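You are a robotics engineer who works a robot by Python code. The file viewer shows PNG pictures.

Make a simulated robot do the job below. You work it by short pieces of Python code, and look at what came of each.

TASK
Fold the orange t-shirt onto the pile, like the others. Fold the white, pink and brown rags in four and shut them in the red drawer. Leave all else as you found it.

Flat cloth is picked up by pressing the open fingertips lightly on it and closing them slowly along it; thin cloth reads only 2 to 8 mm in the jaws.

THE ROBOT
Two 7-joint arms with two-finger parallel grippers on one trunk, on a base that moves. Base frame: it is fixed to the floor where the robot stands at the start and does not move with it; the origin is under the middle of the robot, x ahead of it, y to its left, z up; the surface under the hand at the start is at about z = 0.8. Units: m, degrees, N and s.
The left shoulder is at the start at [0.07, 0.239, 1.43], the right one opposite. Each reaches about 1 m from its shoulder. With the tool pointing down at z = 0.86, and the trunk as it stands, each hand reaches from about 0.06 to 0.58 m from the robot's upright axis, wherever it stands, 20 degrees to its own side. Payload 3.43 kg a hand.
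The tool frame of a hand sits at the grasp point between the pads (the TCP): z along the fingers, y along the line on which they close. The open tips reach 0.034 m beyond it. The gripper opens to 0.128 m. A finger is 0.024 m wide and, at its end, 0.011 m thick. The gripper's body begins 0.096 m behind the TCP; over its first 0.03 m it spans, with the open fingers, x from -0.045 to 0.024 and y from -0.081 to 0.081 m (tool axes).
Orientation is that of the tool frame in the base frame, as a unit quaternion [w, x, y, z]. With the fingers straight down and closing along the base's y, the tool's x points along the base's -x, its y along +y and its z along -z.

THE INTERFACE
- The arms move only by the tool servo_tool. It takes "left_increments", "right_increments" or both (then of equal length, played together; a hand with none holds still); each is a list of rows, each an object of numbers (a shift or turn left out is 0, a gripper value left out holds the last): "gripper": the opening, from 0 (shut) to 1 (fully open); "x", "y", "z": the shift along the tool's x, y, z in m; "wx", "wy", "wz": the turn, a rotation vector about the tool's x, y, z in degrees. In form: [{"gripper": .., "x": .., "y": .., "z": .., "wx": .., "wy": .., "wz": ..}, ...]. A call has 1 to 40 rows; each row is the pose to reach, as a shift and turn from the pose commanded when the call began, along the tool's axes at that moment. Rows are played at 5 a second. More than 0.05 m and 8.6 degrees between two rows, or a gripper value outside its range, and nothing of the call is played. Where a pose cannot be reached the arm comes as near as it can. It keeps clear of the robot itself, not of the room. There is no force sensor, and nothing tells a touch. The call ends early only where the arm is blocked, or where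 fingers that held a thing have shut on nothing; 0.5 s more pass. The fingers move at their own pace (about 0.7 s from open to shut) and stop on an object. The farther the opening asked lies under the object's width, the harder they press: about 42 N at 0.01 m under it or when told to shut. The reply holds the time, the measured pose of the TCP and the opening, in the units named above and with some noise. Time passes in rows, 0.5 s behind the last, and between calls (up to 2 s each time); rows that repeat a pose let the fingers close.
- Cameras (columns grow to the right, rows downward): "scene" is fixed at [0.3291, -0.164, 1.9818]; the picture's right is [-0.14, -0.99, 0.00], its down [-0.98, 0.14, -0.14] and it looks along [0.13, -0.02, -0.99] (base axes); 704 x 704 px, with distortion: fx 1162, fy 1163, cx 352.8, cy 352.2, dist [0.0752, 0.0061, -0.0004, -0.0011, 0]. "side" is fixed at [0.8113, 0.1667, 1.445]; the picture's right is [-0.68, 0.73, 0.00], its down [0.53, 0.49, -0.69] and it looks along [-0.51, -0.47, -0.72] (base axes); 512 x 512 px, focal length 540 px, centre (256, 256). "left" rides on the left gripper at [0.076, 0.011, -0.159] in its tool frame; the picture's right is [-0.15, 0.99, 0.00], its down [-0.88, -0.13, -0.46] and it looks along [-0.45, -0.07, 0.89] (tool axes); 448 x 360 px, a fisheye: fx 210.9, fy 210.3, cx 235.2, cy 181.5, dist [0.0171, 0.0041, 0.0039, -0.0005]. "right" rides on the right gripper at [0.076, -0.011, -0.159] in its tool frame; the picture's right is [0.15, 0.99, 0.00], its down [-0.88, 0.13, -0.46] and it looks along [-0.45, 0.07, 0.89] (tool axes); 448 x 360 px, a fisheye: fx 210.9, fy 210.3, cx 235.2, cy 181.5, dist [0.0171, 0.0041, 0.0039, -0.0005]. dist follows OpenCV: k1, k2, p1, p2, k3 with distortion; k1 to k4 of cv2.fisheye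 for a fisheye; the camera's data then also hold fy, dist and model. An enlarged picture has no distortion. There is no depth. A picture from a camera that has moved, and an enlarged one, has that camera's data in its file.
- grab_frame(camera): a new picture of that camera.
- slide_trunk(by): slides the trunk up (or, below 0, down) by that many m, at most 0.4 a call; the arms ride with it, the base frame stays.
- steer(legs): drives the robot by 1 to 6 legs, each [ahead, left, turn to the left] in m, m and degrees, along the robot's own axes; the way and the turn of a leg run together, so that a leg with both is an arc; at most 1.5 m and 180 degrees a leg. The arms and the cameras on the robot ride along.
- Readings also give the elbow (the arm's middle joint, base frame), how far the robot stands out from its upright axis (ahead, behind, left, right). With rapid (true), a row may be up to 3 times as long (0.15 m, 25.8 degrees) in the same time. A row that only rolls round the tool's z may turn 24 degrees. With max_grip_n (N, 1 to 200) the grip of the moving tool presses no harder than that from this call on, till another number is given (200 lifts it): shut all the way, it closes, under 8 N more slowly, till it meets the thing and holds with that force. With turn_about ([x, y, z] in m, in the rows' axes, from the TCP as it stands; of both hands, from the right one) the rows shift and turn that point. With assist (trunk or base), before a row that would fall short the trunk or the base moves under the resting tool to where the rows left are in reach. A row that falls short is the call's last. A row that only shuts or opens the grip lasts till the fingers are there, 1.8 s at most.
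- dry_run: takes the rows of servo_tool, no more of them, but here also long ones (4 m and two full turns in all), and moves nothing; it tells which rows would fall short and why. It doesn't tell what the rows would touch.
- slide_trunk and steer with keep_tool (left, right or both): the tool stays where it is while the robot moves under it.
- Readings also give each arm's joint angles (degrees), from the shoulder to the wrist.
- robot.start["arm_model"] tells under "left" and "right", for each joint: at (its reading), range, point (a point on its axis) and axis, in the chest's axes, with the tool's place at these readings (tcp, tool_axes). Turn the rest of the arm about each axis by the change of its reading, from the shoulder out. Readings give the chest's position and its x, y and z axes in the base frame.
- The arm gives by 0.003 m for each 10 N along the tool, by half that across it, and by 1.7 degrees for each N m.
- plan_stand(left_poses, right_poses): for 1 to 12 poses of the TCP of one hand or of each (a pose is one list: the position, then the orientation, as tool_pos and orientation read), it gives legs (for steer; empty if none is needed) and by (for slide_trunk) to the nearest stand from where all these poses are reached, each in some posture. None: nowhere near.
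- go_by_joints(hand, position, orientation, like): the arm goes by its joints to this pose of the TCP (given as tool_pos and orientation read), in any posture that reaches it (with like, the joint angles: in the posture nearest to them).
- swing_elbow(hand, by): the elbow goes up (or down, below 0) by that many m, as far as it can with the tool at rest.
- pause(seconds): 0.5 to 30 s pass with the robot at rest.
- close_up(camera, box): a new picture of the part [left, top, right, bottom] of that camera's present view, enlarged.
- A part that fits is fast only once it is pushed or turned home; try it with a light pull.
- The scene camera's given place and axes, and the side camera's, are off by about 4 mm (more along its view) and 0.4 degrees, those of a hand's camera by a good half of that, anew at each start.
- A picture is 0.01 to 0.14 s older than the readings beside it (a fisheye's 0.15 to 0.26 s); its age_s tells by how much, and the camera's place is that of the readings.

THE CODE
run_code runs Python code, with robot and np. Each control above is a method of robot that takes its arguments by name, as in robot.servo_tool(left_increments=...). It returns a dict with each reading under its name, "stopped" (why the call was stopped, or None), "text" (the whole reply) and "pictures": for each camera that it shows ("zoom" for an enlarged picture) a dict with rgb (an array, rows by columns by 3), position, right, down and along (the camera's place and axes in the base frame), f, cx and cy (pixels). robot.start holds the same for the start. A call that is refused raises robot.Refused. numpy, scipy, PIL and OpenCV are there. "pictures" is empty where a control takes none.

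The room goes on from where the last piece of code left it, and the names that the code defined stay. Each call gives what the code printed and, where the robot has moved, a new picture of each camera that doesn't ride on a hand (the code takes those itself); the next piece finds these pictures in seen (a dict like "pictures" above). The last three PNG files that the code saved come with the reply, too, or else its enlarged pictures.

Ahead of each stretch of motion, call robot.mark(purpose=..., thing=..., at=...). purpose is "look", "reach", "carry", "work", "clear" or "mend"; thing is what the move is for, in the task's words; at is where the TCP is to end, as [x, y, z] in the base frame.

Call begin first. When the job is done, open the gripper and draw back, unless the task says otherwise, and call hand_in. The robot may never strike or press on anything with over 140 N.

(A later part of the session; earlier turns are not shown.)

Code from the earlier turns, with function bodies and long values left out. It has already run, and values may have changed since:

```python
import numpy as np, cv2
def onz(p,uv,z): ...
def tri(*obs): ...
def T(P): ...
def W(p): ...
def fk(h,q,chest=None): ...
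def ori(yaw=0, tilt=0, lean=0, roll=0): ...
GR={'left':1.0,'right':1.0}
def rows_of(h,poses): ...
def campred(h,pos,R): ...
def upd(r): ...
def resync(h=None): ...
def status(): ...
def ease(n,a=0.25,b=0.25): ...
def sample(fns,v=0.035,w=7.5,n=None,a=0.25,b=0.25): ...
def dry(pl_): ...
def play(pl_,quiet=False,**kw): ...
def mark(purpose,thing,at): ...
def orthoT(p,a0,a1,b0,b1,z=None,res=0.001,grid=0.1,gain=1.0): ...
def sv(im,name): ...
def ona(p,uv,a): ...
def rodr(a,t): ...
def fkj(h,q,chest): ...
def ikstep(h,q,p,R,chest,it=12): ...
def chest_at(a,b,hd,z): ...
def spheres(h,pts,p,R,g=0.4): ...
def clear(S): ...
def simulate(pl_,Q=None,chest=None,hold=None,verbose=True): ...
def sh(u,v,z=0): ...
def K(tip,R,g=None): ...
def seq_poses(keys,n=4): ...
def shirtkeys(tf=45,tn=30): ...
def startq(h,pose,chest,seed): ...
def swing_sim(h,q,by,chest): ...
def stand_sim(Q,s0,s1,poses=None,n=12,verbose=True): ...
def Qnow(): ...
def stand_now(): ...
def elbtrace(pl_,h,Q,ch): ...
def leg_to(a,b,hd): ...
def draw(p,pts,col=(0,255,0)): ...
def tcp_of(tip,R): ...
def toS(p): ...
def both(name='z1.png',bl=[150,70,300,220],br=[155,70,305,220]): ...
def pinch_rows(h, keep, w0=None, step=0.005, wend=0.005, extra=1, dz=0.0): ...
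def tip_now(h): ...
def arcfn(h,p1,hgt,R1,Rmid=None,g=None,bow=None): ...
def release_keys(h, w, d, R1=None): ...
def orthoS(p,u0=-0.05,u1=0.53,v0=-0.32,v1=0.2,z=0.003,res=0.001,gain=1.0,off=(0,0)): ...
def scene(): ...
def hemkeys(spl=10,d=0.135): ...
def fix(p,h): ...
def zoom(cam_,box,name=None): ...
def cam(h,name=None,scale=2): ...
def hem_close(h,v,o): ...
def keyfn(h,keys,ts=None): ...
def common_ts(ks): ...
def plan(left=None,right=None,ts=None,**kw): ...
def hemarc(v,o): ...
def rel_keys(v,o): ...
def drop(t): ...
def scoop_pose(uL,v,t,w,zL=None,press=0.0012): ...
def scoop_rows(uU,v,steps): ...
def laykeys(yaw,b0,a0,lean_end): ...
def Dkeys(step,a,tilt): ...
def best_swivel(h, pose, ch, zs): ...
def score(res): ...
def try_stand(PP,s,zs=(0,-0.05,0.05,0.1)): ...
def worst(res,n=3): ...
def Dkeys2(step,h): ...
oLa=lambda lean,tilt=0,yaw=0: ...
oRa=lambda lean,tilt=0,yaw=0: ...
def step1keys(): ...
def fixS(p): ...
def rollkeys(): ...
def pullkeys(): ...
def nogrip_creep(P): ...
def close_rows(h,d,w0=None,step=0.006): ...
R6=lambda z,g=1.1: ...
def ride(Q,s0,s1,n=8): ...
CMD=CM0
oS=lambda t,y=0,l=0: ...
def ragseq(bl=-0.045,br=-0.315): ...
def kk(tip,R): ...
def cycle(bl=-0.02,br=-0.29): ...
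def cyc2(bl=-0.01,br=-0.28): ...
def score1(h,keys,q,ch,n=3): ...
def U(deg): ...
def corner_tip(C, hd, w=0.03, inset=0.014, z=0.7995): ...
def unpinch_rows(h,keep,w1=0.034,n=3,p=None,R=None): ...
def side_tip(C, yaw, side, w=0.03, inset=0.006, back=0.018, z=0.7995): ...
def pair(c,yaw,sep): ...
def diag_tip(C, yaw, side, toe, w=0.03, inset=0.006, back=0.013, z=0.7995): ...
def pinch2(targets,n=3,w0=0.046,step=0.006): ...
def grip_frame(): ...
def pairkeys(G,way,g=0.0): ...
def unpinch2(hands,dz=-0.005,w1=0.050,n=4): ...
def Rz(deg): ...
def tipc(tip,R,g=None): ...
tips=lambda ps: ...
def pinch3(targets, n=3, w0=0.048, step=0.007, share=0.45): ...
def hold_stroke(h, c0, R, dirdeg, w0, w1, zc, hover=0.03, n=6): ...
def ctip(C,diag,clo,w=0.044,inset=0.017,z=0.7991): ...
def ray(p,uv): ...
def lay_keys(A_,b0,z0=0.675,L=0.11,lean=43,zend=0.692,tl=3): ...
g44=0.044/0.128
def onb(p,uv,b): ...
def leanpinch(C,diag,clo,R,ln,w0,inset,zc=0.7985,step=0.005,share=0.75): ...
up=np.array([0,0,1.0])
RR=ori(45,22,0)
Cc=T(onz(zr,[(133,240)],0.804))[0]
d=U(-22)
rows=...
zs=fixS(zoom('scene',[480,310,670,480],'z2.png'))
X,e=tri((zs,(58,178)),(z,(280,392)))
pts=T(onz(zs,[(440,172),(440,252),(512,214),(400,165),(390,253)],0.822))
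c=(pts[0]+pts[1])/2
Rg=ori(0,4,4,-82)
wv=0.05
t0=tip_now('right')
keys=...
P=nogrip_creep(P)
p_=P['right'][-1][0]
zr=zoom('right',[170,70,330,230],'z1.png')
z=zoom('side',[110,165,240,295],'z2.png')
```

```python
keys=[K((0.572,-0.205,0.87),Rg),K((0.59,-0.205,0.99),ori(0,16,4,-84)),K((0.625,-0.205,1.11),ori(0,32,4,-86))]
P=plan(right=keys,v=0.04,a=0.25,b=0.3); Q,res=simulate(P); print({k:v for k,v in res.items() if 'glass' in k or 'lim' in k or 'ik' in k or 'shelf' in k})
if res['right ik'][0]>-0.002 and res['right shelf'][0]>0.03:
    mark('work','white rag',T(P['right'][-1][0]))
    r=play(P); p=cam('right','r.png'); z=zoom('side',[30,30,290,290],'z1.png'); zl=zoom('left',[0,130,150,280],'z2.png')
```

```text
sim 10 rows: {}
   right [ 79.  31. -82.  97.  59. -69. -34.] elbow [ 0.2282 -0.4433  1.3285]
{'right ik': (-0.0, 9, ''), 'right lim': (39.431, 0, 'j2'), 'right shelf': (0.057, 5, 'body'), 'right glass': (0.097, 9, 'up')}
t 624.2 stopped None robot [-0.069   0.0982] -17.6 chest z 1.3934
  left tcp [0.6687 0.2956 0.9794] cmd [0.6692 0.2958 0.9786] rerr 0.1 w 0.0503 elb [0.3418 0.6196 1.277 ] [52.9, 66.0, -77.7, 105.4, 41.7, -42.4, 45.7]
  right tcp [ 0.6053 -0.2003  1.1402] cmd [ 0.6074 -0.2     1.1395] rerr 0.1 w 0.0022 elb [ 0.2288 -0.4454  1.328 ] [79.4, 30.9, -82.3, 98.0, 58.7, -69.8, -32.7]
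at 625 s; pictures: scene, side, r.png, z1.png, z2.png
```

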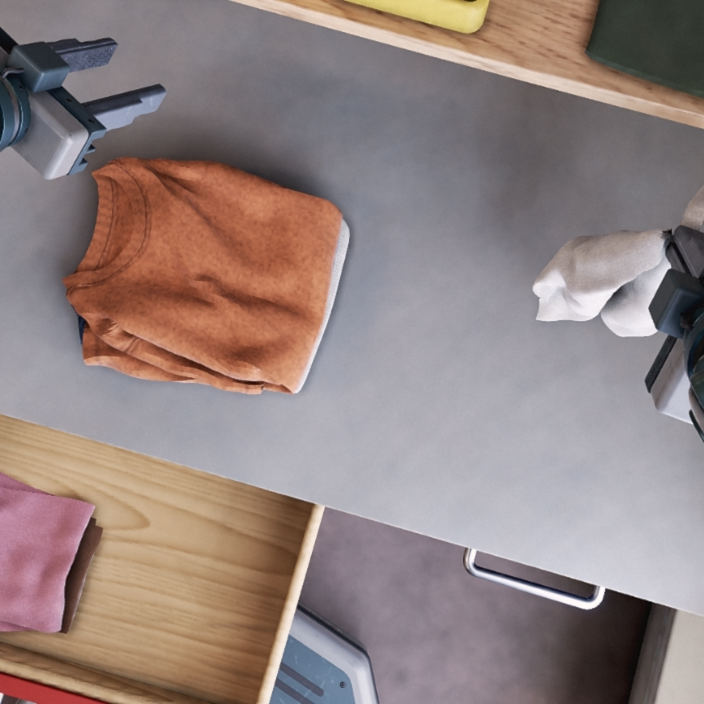

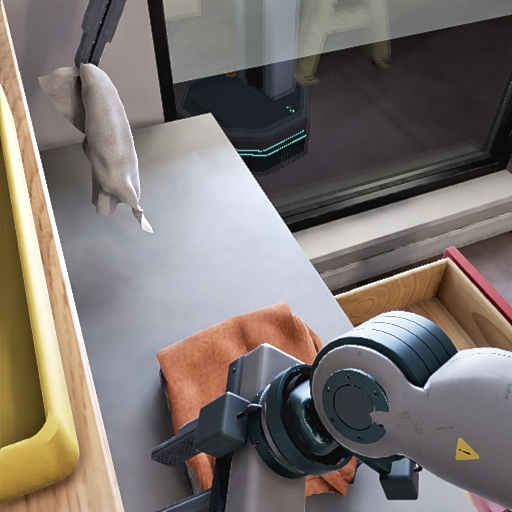

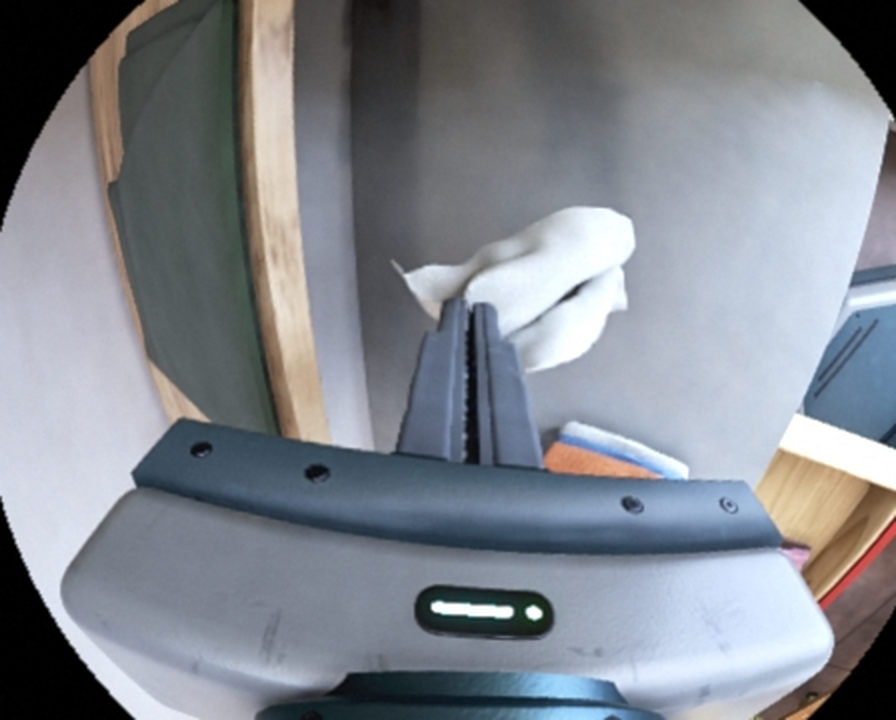

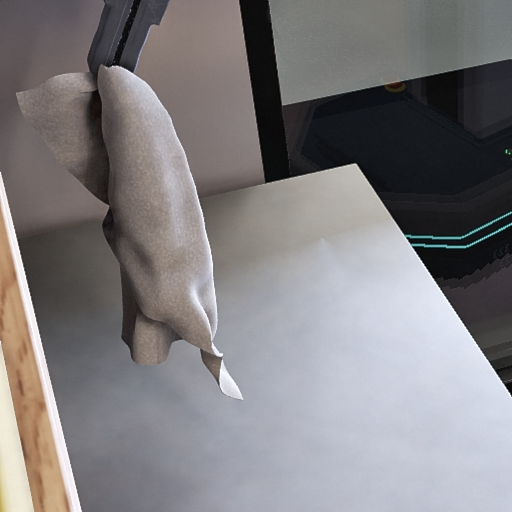

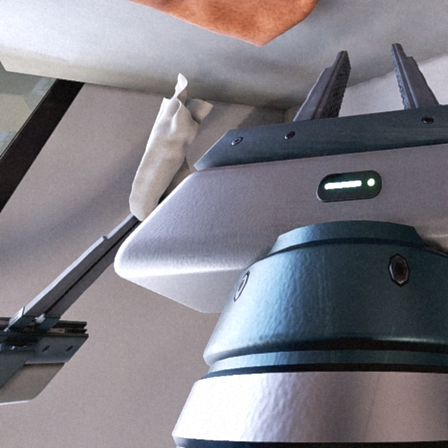

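```python
zs=fixS(zoom('scene',[514,170,704,360],'z2.png')); zl=zoom('left',[30,150,100,220],'z3.png'); zr=zoom('right',[190,80,330,220],'z1.png')
tn=tip_now('right'); print(tn)
X,e=tri((z,(17,92)),(p,(196,130))); print('near-grip corner',T(X)-tn,e)
X,e=tri((z,(243,400)),(fixS(seen['scene']),(537,320))); print('lowest',T(X)-tn,e)
```

```text
[ 0.625 -0.205  1.11 ]
near-grip corner [ 0.0545 -0.0139 -0.0051] [3.24097538229694e-05, 3.240975382294904e-05]
lowest [-0.0397  0.0703 -0.2429] [0.0004020377554997105, 0.0004020377554996922]
at 625 s; pictures: z2.png, z3.png, z1.png
```

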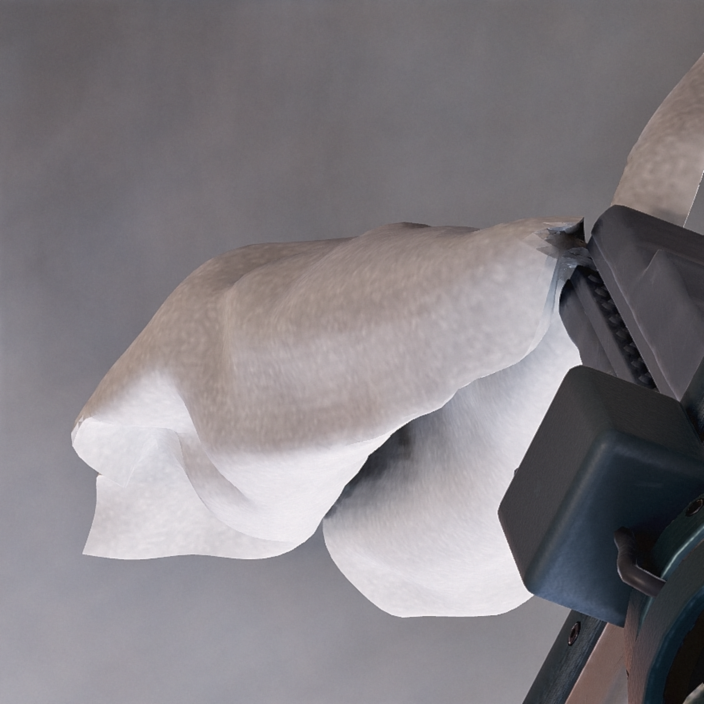

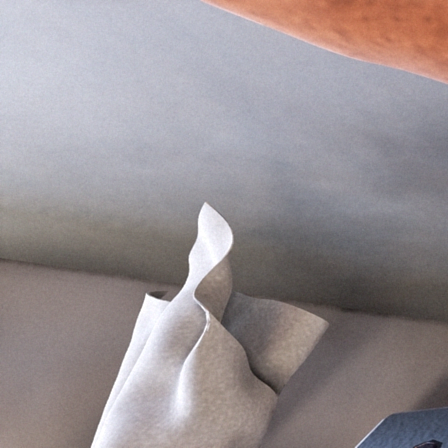

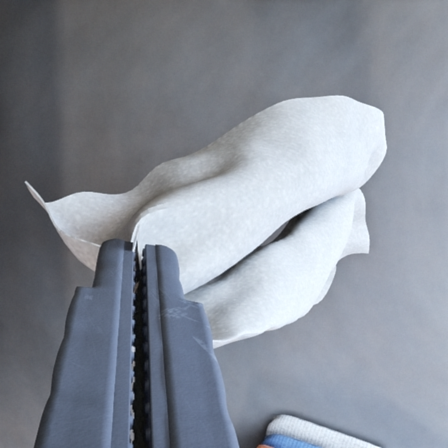

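```python
Rk=CMD['right'][1].copy()
pts=[(0.61,1.14),(0.585,1.19),(0.575,1.235),(0.585,1.09),(0.565,1.235),(0.59,1.09),(0.565,1.235),(0.585,1.10),(0.58,1.16),(0.58,1.16),(0.58,1.16)]
P={'right':[(W(tcp_of((a_,-0.205,z_),Rk)),Rk,0.0) for a_,z_ in pts]}
Q,res=simulate(P); print({k:v for k,v in res.items() if 'glass' in k or 'lim' in k or 'ik' in k or 'shelf' in k or 'brace' in k})
if res['right ik'][0]>-0.002 and res['right shelf'][0]>0.03:
    r=play(P,rapid=True); robot.pause(seconds=0.8)
    p=cam('right','r.png'); z=zoom('side',[20,0,300,280],'z1.png'); zl=zoom('left',[0,130,150,280],'z2.png')
```

```text
sim 11 rows: {}
   right [ 83.  36. -81. 107.  62. -74. -29.] elbow [ 0.2088 -0.4666  1.3551]
{'right ik': (-0.0, 10, ''), 'right lim': (34.767, 4, 'j4'), 'right shelf': (0.08, 0, 'body'), 'right glass': (0.069, 4, 'up'), 'right brace': (0.31, 5, 'body')}
t 628.3 stopped None robot [-0.069   0.0982] -17.6 chest z 1.3938
  left tcp [0.6687 0.2954 0.9795] cmd [0.6692 0.2958 0.9786] rerr 0.1 w 0.0503 elb [0.3418 0.6196 1.277 ] [52.9, 66.0, -77.8, 105.4, 41.7, -42.3, 45.8]
  right tcp [ 0.5611 -0.2     1.1902] cmd [ 0.5624 -0.2     1.1895] rerr 0.1 w 0.0022 elb [ 0.2104 -0.4679  1.356 ] [83.2, 34.9, -80.9, 107.7, 61.8, -75.2, -28.4]
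at 632 s; pictures: scene, side, r.png, z1.png, z2.png
```

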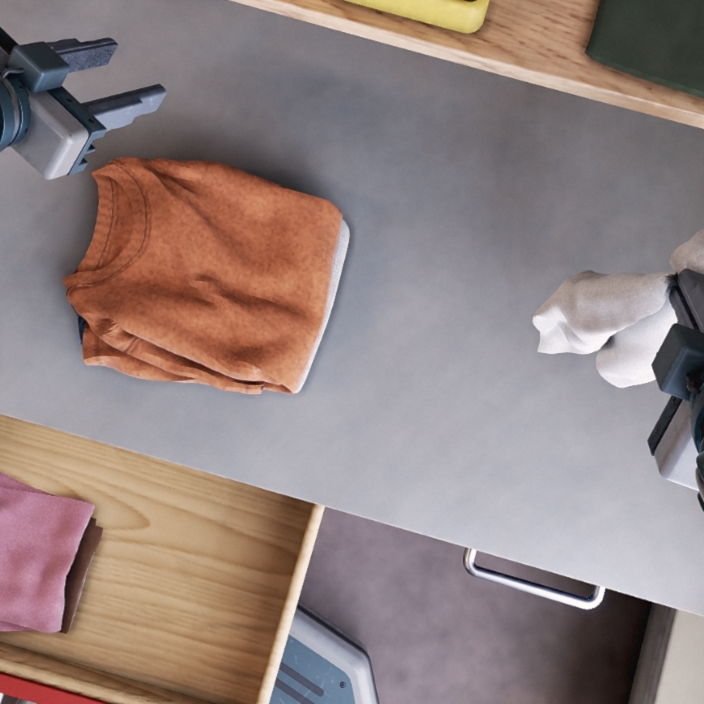

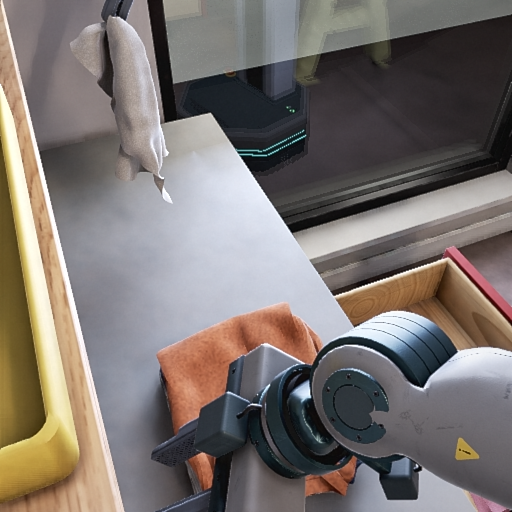

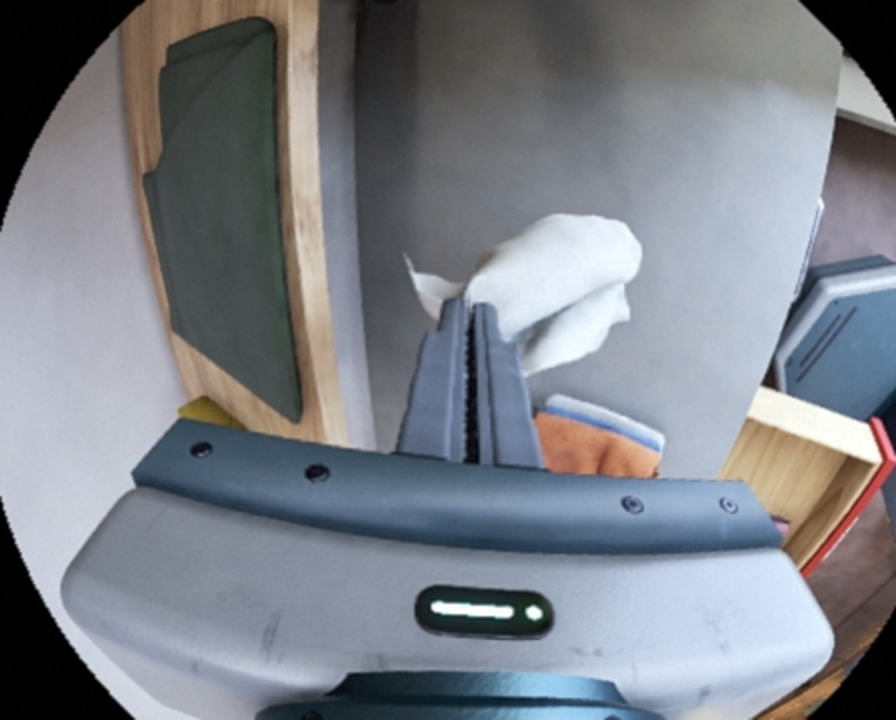

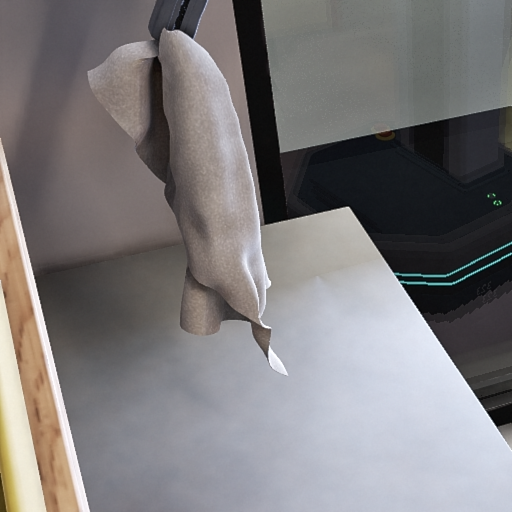

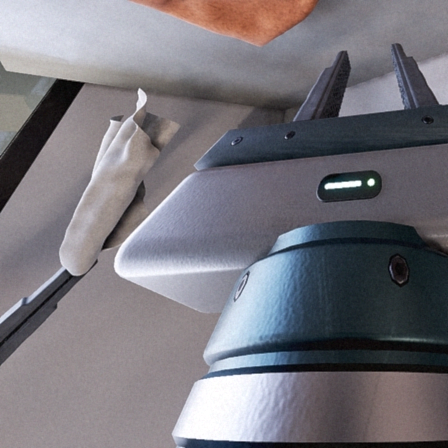

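```python
z=zoom('side',[105,120,195,210],'z1.png'); zl=zoom('left',[22,150,82,210],'z2.png'); sv(cv2.resize(zl['rgb'],None,fx=1.5,fy=1.5,interpolation=cv2.INTER_CUBIC),'z2.png'); zs=fixS(zoom('scene',[520,255,660,395],'z3.png'))
```

```text
at 632 s; pictures: z1.png, z2.png, z3.png
```

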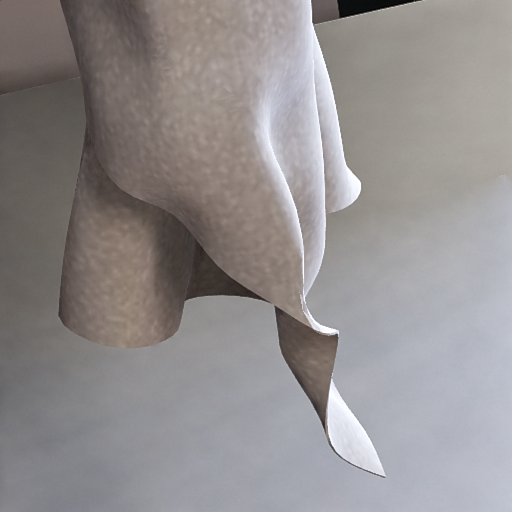

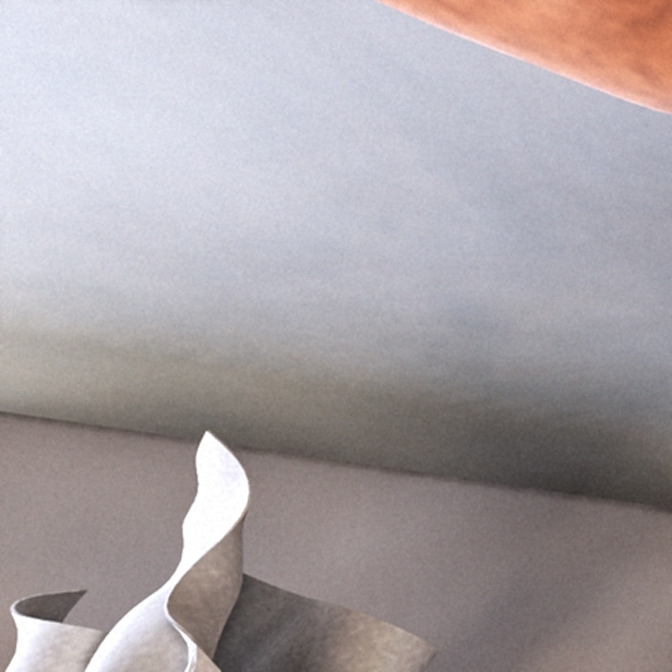

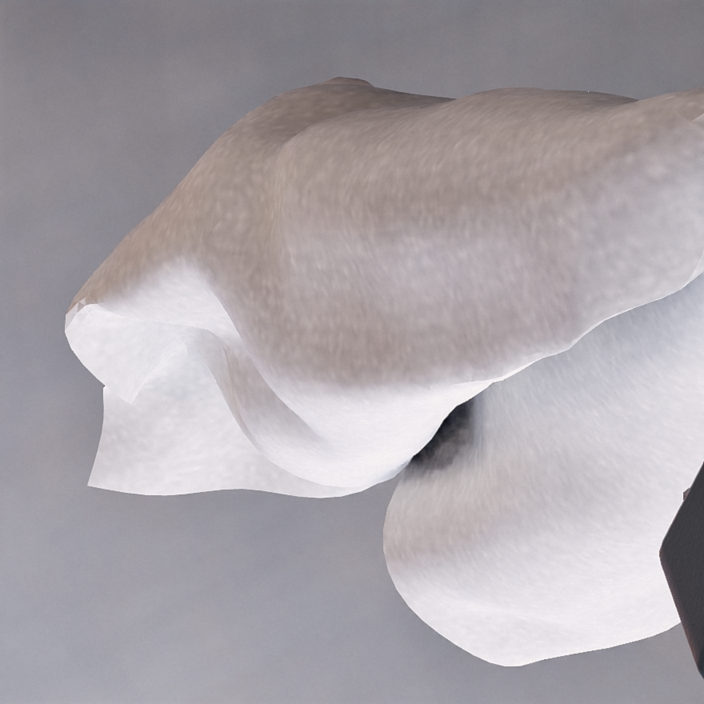

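```python
keys=[K((0.66,-0.21,1.085),ori(0,38,4,-86)),K((0.675,-0.21,1.045),ori(0,38,4,-86)),K((0.61,-0.21,1.005),ori(0,34,4,-86)),K((0.525,-0.21,0.925),ori(0,26,4,-86)),K((0.455,-0.21,0.85),ori(0,20,4,-86)),K((0.395,-0.21,0.817),ori(0,16,4,-86))]
P=plan(right=keys,v=0.035,a=0.15,b=0.2); Q,res=simulate(P); print({k:v for k,v in res.items() if 'glass' in k or 'lim' in k or 'ik' in k or 'shelf' in k})
if res['right ik'][0]>-0.002 and res['right shelf'][0]>0.03 and res['right glass'][0]>0:
    mark('work','white rag',T(P['right'][-1][0]))
    r=play(P); p=cam('right','r.png'); z=zoom('side',[70,130,300,360],'z1.png'); zs=fixS(zoom('scene',[424,240,704,520],'z2.png'))
```

```text
sim 20 rows: {'right shelf': (0.033, 5, 'body')}
   right [ 55.  41. -94. 108.  42. -61. -25.] elbow [ 0.118  -0.4723  1.193 ]
{'right ik': (-0.0, 19, ''), 'right lim': (36.296, 19, 'j4'), 'right shelf': (0.033, 5, 'body'), 'right glass': (0.068, 19, 'up')}
t 636.3 stopped None robot [-0.0689  0.0982] -17.6 chest z 1.3942
  left tcp [0.6686 0.2953 0.9794] cmd [0.6692 0.2958 0.9786] rerr 0.2 w 0.0503 elb [0.3422 0.6187 1.277 ] [52.9, 65.9, -77.8, 105.2, 41.7, -42.3, 45.7]
  right tcp [ 0.3852 -0.2066  0.8506] cmd [ 0.386  -0.2065  0.8501] rerr 0.2 w 0.0022 elb [ 0.1175 -0.4733  1.189 ] [54.2, 40.3, -93.9, 108.0, 41.9, -62.2, -24.3]
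at 636 s; pictures: scene, side, r.png, z1.png, z2.png
```

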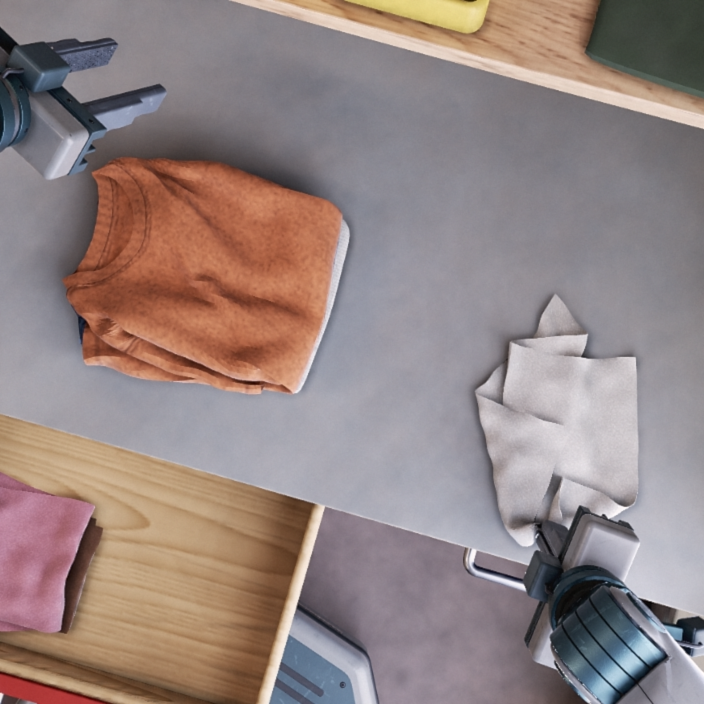

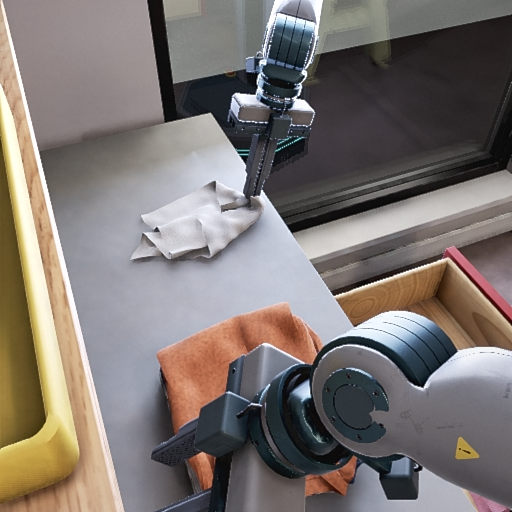

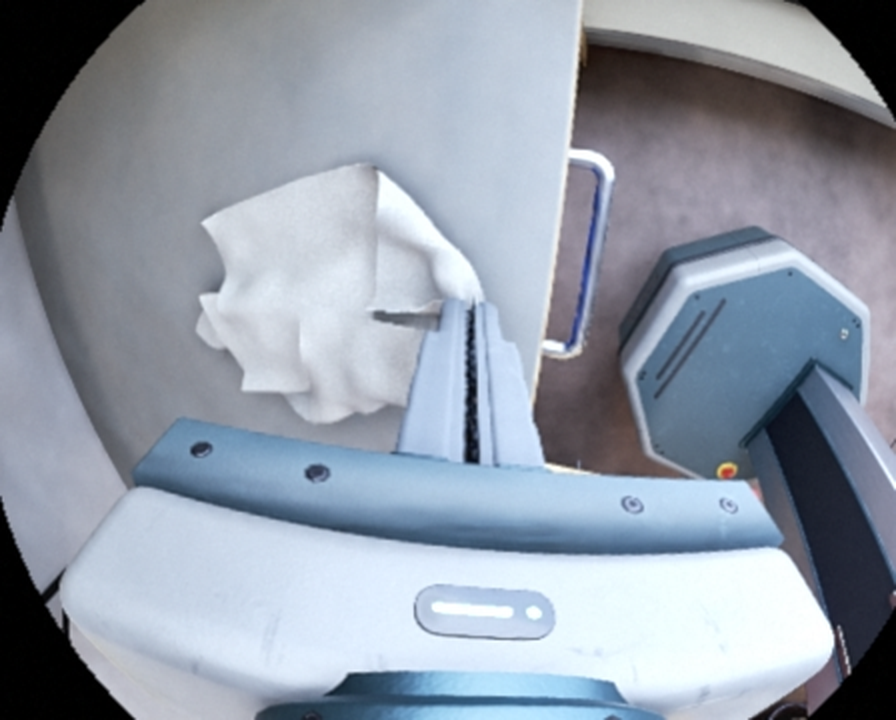

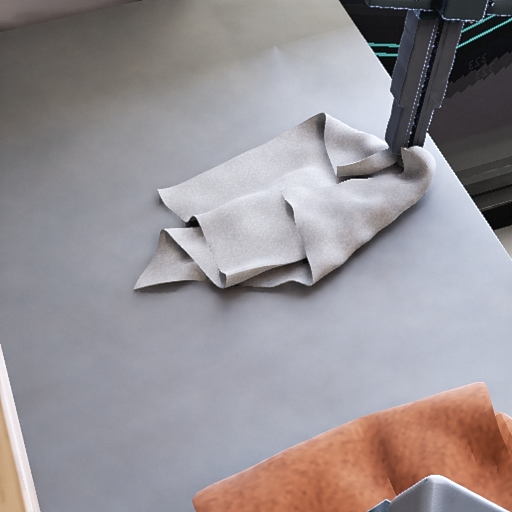

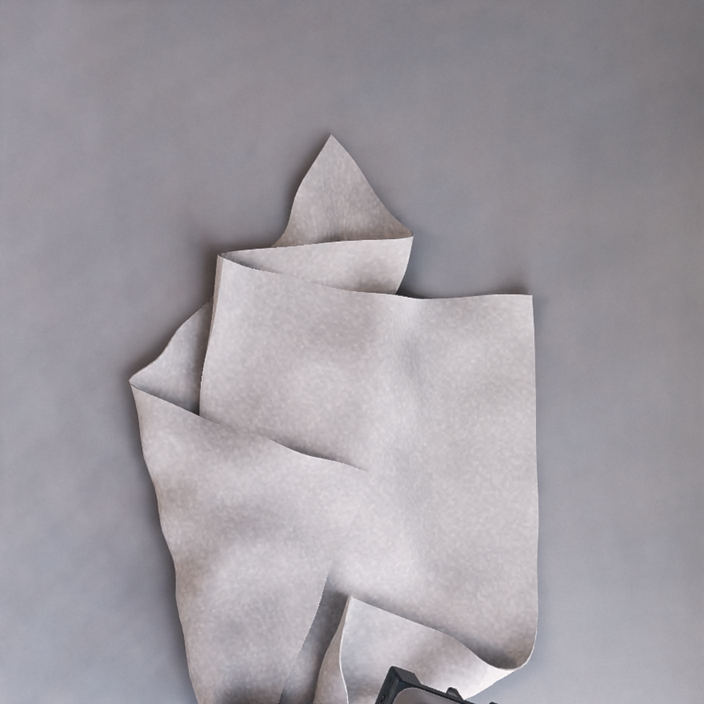

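```python
cs=T(onz(zs,[(532,295),(400,295),(536,450),(331,135),(413,237),(290,215),(220,255)],0.804)); print(cs)
C2=cs[0,:2]; e1=cs[1,:2]-C2; e2=cs[2,:2]-C2; d2=np.degrees(np.arctan2(*(e1/np.linalg.norm(e1)+e2/np.linalg.norm(e2))[::-1])); print(d2)
RR=ori(d2-90,25); wv=0.042
tr_=ctip(C2,d2,d2,w=wv,inset=0.016); print(tr_)
p0,R0_=CMD['right']; t0=tip_now('right')
rows=[(p0-up*0.004,R0_,0.0),(p0-up*0.005,R0_,0.022/0.128),(p0-up*0.002,R0_,0.03/0.128)]
sav=[p0.copy(),R0_.copy()]; CMD['right']=[rows[-1][0],R0_]; GR['right']=0.03/0.128
P=plan(right=[K(t0+[0.005,0,0.035],R0_,0.034/0.128),K((0.48,-0.225,0.86),ori(70,20,0),wv/0.128),K(tr_+[-0.004,-0.004,0.028],RR,wv/0.128)],v=0.032,a=0.25,b=0.35)
CMD['right']=sav; GR['right']=0.0
P['right']=rows+P['right']; Q,res=simulate(P); print(res['right wall'],res['right glass'])
mark('reach','white rag',tcp_of(tr_,RR))
r=play(P); p=cam('right','r.png'); zr=zoom('right',[170,70,330,230],'z1.png')
sv(orthoT(zr,0.48,0.66,-0.30,-0.12,z=0.803,res=0.0003,grid=0.02),'o.png')
```

```text
[[ 0.5885 -0.2476  0.804 ]
 [ 0.5739 -0.1961  0.804 ]
 [ 0.5278 -0.2644  0.804 ]
 [ 0.6301 -0.1526  0.804 ]
 [ 0.5984 -0.1953  0.804 ]
 [ 0.5935 -0.1449  0.804 ]
 [ 0.5698 -0.1216  0.804 ]]
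150.64331337020405
[ 0.5563 -0.2295  0.7991]
sim 12 rows: {}
   right [ 58.  29. -82.  66.  87. -54. -48.] elbow [ 0.1927 -0.415   1.1938]
(0.121, 11, 'fore') (0.061, 5, 'up')
t 639.2 stopped None robot [-0.069   0.0982] -17.6 chest z 1.3935
  left tcp [0.6685 0.2954 0.9795] cmd [0.6692 0.2958 0.9786] rerr 0.1 w 0.0503 elb [0.3418 0.6196 1.277 ] [52.9, 66.0, -77.8, 105.4, 41.7, -42.3, 45.8]
  right tcp [ 0.5488 -0.2375  0.8625] cmd [ 0.5501 -0.2373  0.8626] rerr 0.3 w 0.0418 elb [ 0.1902 -0.4178  1.189 ] [57.7, 28.7, -80.8, 67.2, 85.1, -54.5, -46.9]
at 639 s; pictures: scene, side, r.png, z1.png, o.png
```

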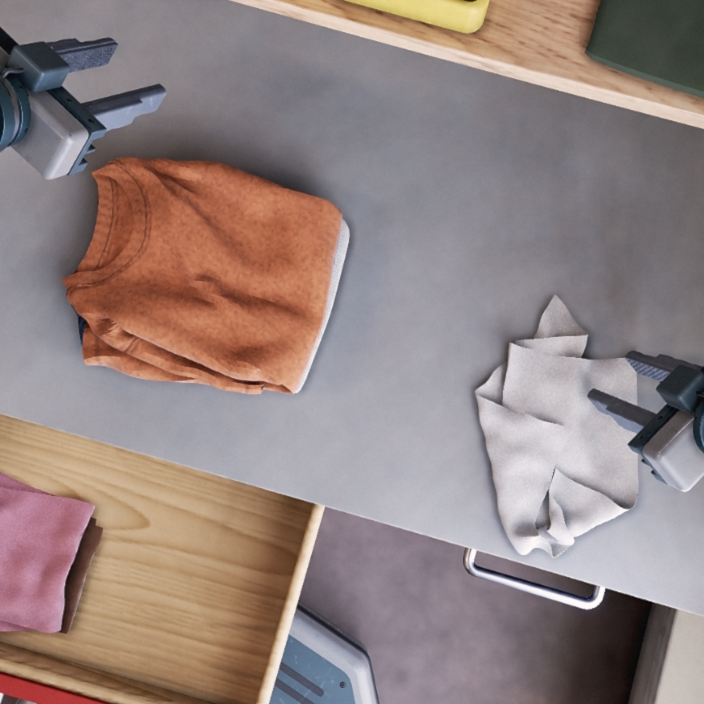

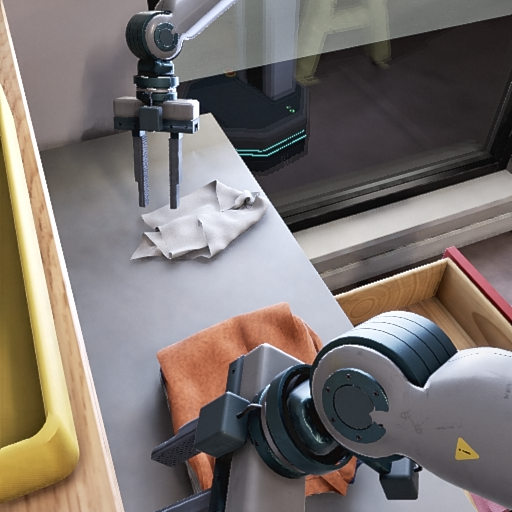

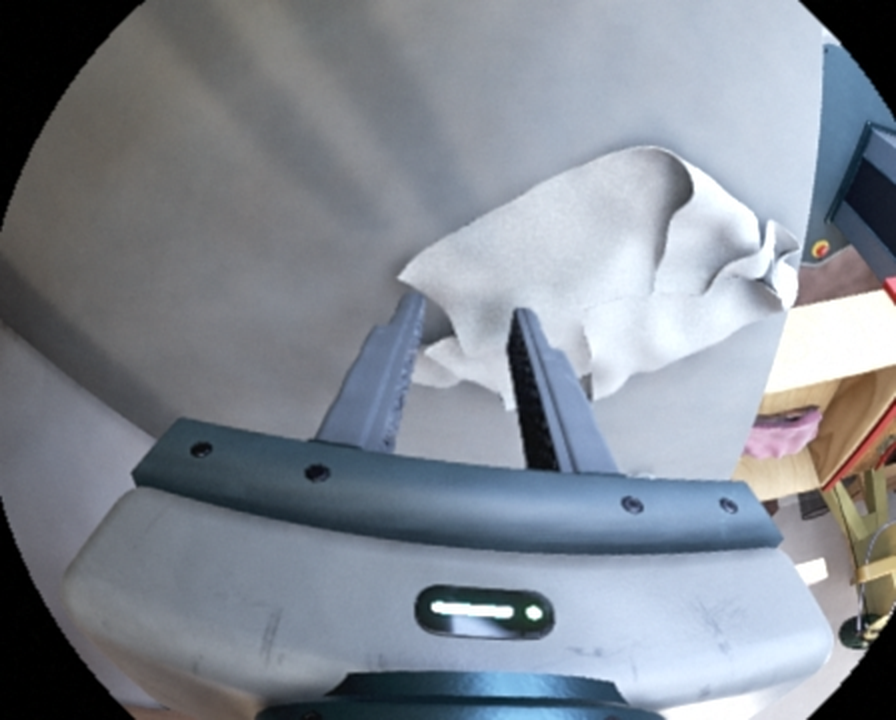

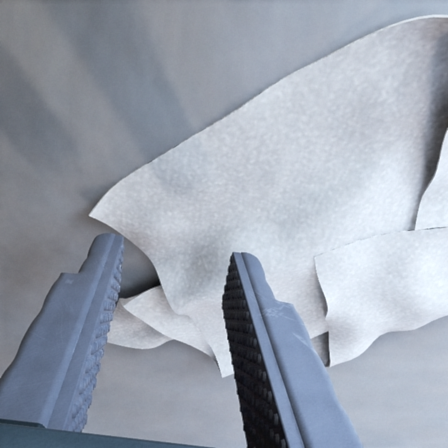

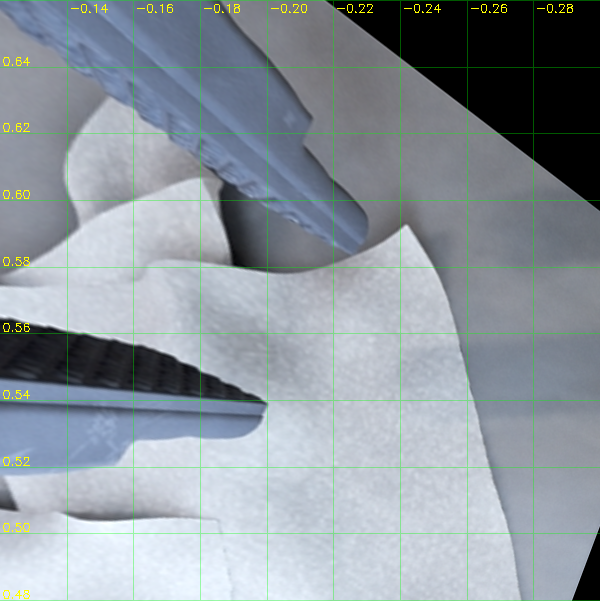

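```python
RR=ori(66,25); wv=0.038
tr_=ctip((0.589,-0.2455),153,156,w=wv,inset=0.016); tr_[1]-=0.001; print(tr_)
P=pinch3({'right':(tr_,RR,U(156))},n=3,w0=wv,step=0.006,share=0.7)
r=play(P); p=cam('right'); zr=zoom('right',[170,70,330,230],'z1.png')
```

```text
[ 0.5574 -0.2315  0.7991]
t 641.5 stopped None robot [-0.0689  0.0982] -17.6 chest z 1.3941
  left tcp [0.6686 0.2956 0.9794] cmd [0.6692 0.2958 0.9786] rerr 0.1 w 0.0503 elb [0.3422 0.6187 1.277 ] [52.9, 65.9, -77.8, 105.3, 41.7, -42.3, 45.8]
  right tcp [ 0.5441 -0.2301  0.8375] cmd [ 0.5444 -0.2305  0.8358] rerr 0.3 w 0.0022 elb [ 0.1948 -0.4036  1.179 ] [56.5, 26.6, -81.5, 62.8, 87.5, -53.9, -55.8]
at 642 s; pictures: scene, side, z1.png
```

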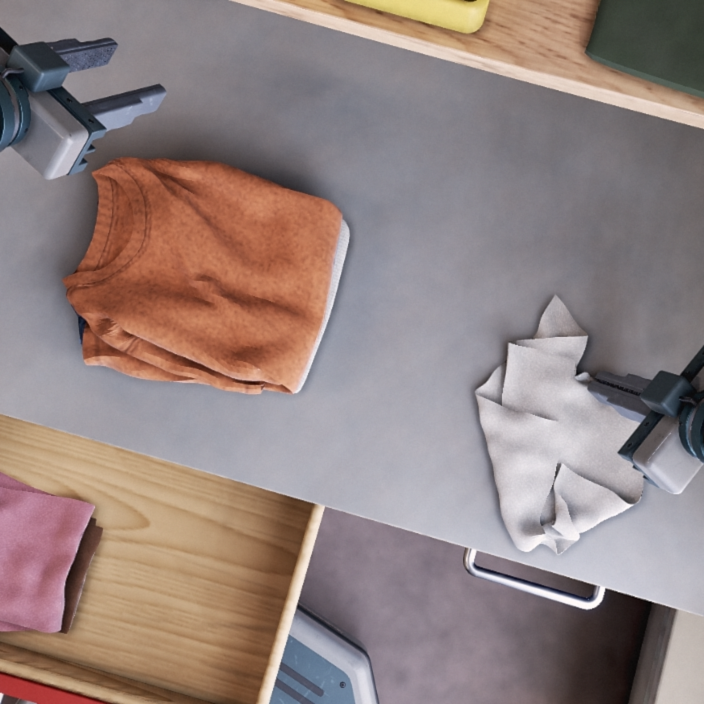

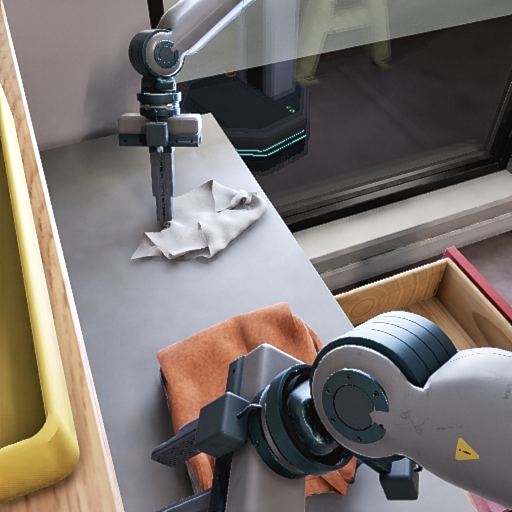

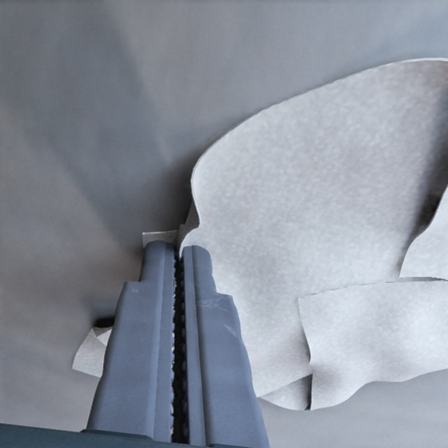

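```python
KR=[K((0.558,-0.235,0.845),ori(64,25),0),K((0.575,-0.275,0.892),ori(58,25),0),K((0.585,-0.315,0.912),ori(53,25),0)]
KL=[K((0.665,0.18,0.95),ori(-34,35),g44),K((0.635,0.03,0.925),ori(-46,30),g44),K((0.61,-0.085,0.875),ori(-58,26),g44)]
P=plan(left=KL,right=KR,v=0.04,a=0.25,b=0.3); Q,res=simulate(P); print({k:v for k,v in res.items() if k in('arms','left pile','left shelf','right wall','right glass')})
if res['arms'][0]>0.03 and res['left pile'][0]>0.025 and res['right wall'][0]>0.025:
    mark('work','white rag',T(P['right'][-1][0]))
    r=play(P); pl2=cam('left','l.png'); p=cam('right','r.png')
    sv(np.hstack([orthoT(pl2,0.42,0.70,-0.32,-0.04,z=0.803,res=0.0005,grid=0.04),orthoT(p,0.42,0.70,-0.32,-0.04,z=0.803,res=0.0005,grid=0.04)]),'o.png')
```

```text
sim 13 rows: {'left shelf': (0.045, 4, 'body')}
   left [ 62.  22. -87.  81.  55. -55.  24.] elbow [0.4554 0.3258 1.2017]
   right [ 65.  33. -78.  64.  90. -60. -46.] elbow [ 0.1923 -0.4444  1.2399]
{'left pile': (0.118, 12, 'cam'), 'left shelf': (0.045, 4, 'body'), 'right wall': (0.06, 12, 'fore'), 'right glass': (0.096, 12, 'up'), 'arms': (0.177, 12, 'body/body')}
t 645.6 stopped None robot [-0.0689  0.0982] -17.6 chest z 1.3946
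  left tcp [ 0.6063 -0.0815  0.9117] cmd [ 0.6073 -0.0807  0.9104] rerr 0.2 w 0.044 elb [0.4544 0.3238 1.206 ] [62.3, 22.0, -87.5, 81.8, 53.9, -54.8, 25.8]
  right tcp [ 0.5807 -0.3191  0.9474] cmd [ 0.5824 -0.3185  0.9475] rerr 0.3 w 0.0022 elb [ 0.1892 -0.45    1.24  ] [64.6, 33.3, -78.5, 65.8, 89.4, -59.4, -44.8]
at 646 s; pictures: scene, side, l.png, r.png, o.png
```

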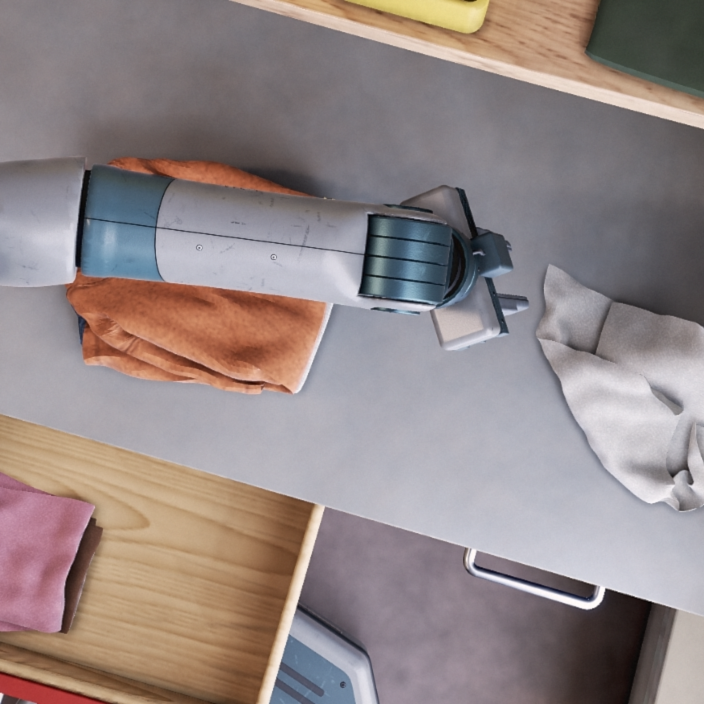

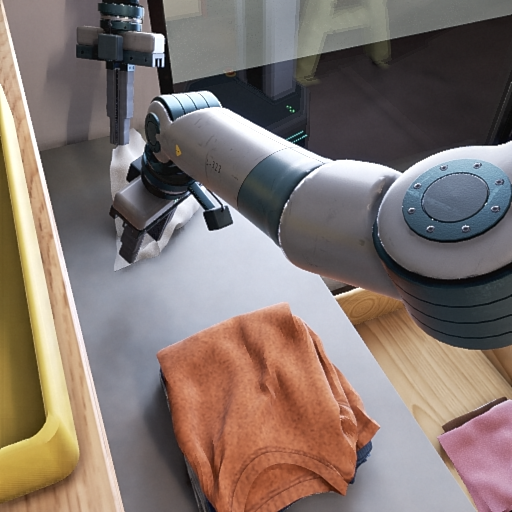

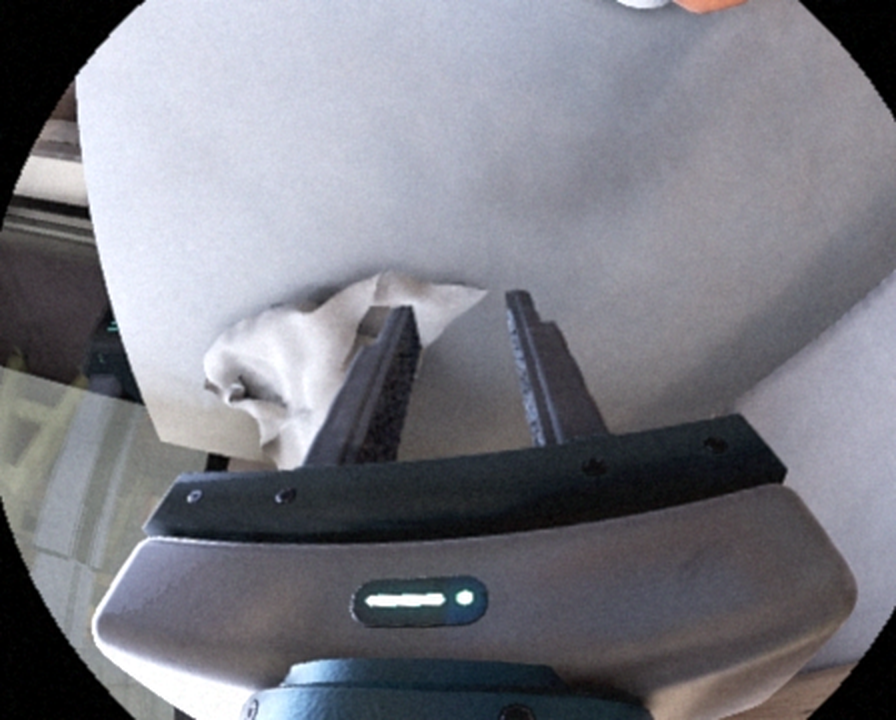

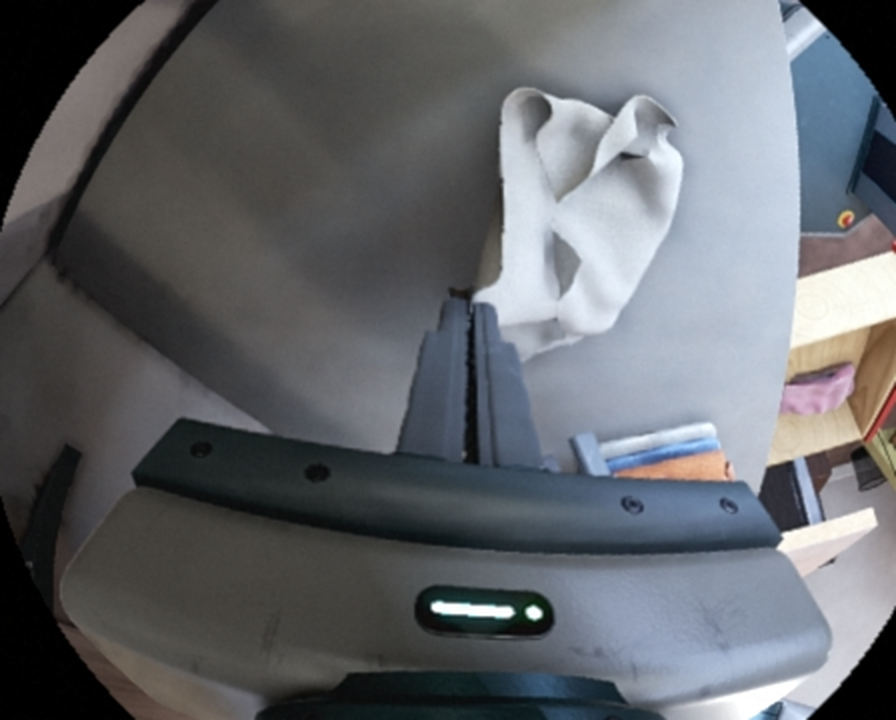

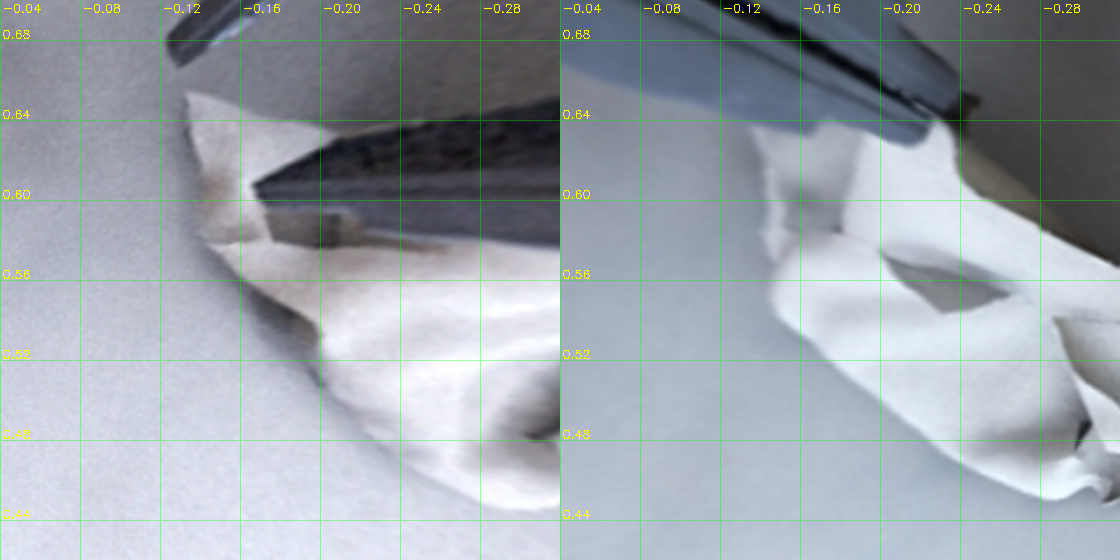

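```python
zs=fixS(zoom('scene',[510,240,660,390],'z2.png'))
s=fixS(seen['scene']); X,e=tri((s,(549.5,264)),(pl2,(244,145.5))); print(T(X),e)
C3=T(onz(s,[(549.5,264)],0.804))[0]; print(C3,T(onz(s,[(612,300),(596,352),(536,334)],0.806)))
```

```text
[ 0.6603 -0.1406  0.7941] [0.0008258650956452199, 0.0008258650956452937]
[ 0.6586 -0.1393  0.804 ] [[ 0.639  -0.2099  0.806 ]
 [ 0.5825 -0.2075  0.806 ]
 [ 0.5839 -0.1442  0.806 ]]
at 646 s; pictures: z2.png
```

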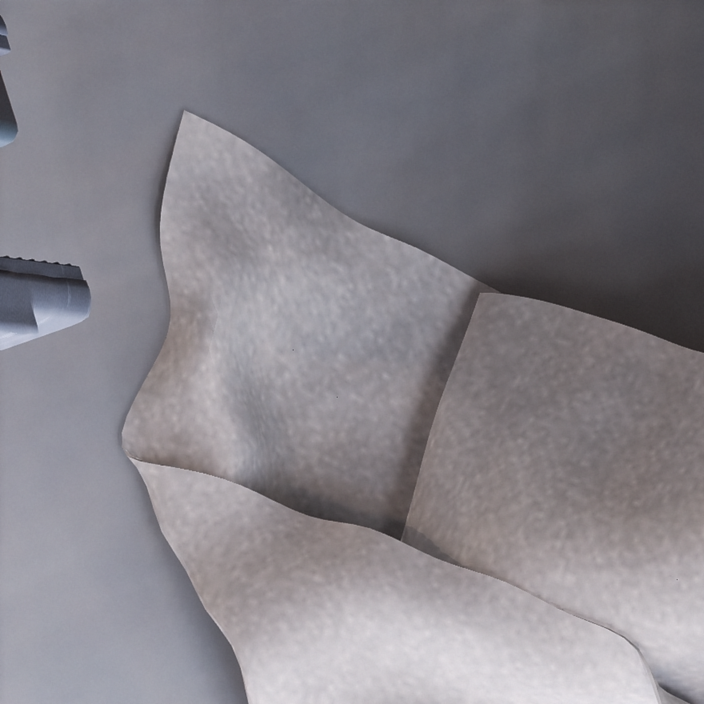

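```python
RL=ori(-52,27); wv=0.041
tl_=ctip((0.657,-0.138),-142,-142,w=wv,inset=0.019); print(tl_)
P0=plan(left=[K(tl_+[-0.003,0.012,0.028],RL,wv/0.128)],n=3,a=0.4,b=0.05)
sav=[CMD['left'][0].copy(),CMD['left'][1].copy()]; g_=GR['left']; CMD['left']=[P0['left'][-1][0],P0['left'][-1][1]]; GR['left']=wv/0.128
P=pinch3({'left':(tl_,RL,U(-142))},n=3,w0=wv,step=0.006,share=0.7); CMD['left']=sav; GR['left']=g_
P['left']=P0['left']+P['left']; Q,res=simulate(P); print(res['arms'])
mark('reach','white rag',tcp_of(tl_,RL))
if res['arms'][0]>0.02:
    r=play(P); za,zb=both('z1.png')
```

```text
[ 0.6259 -0.1623  0.7991]
sim 14 rows: {}
   left [ 58.   6. -88.  57.  50. -47.  27.] elbow [0.4221 0.2147 1.1646]
(0.112, 13, 'body/body')
t 648.8 stopped None robot [-0.069   0.0982] -17.6 chest z 1.3945
  left tcp [ 0.6108 -0.1673  0.8368] cmd [ 0.6119 -0.1661  0.8356] rerr 0.3 w 0.0019 elb [0.4188 0.2147 1.163 ] [57.0, 6.4, -86.5, 58.5, 48.3, -48.2, 27.6]
  right tcp [ 0.5807 -0.3191  0.9475] cmd [ 0.5824 -0.3185  0.9475] rerr 0.3 w 0.0022 elb [ 0.1892 -0.45    1.24  ] [64.6, 33.3, -78.5, 65.9, 89.3, -59.5, -44.7]
at 649 s; pictures: scene, side, z1.png
```

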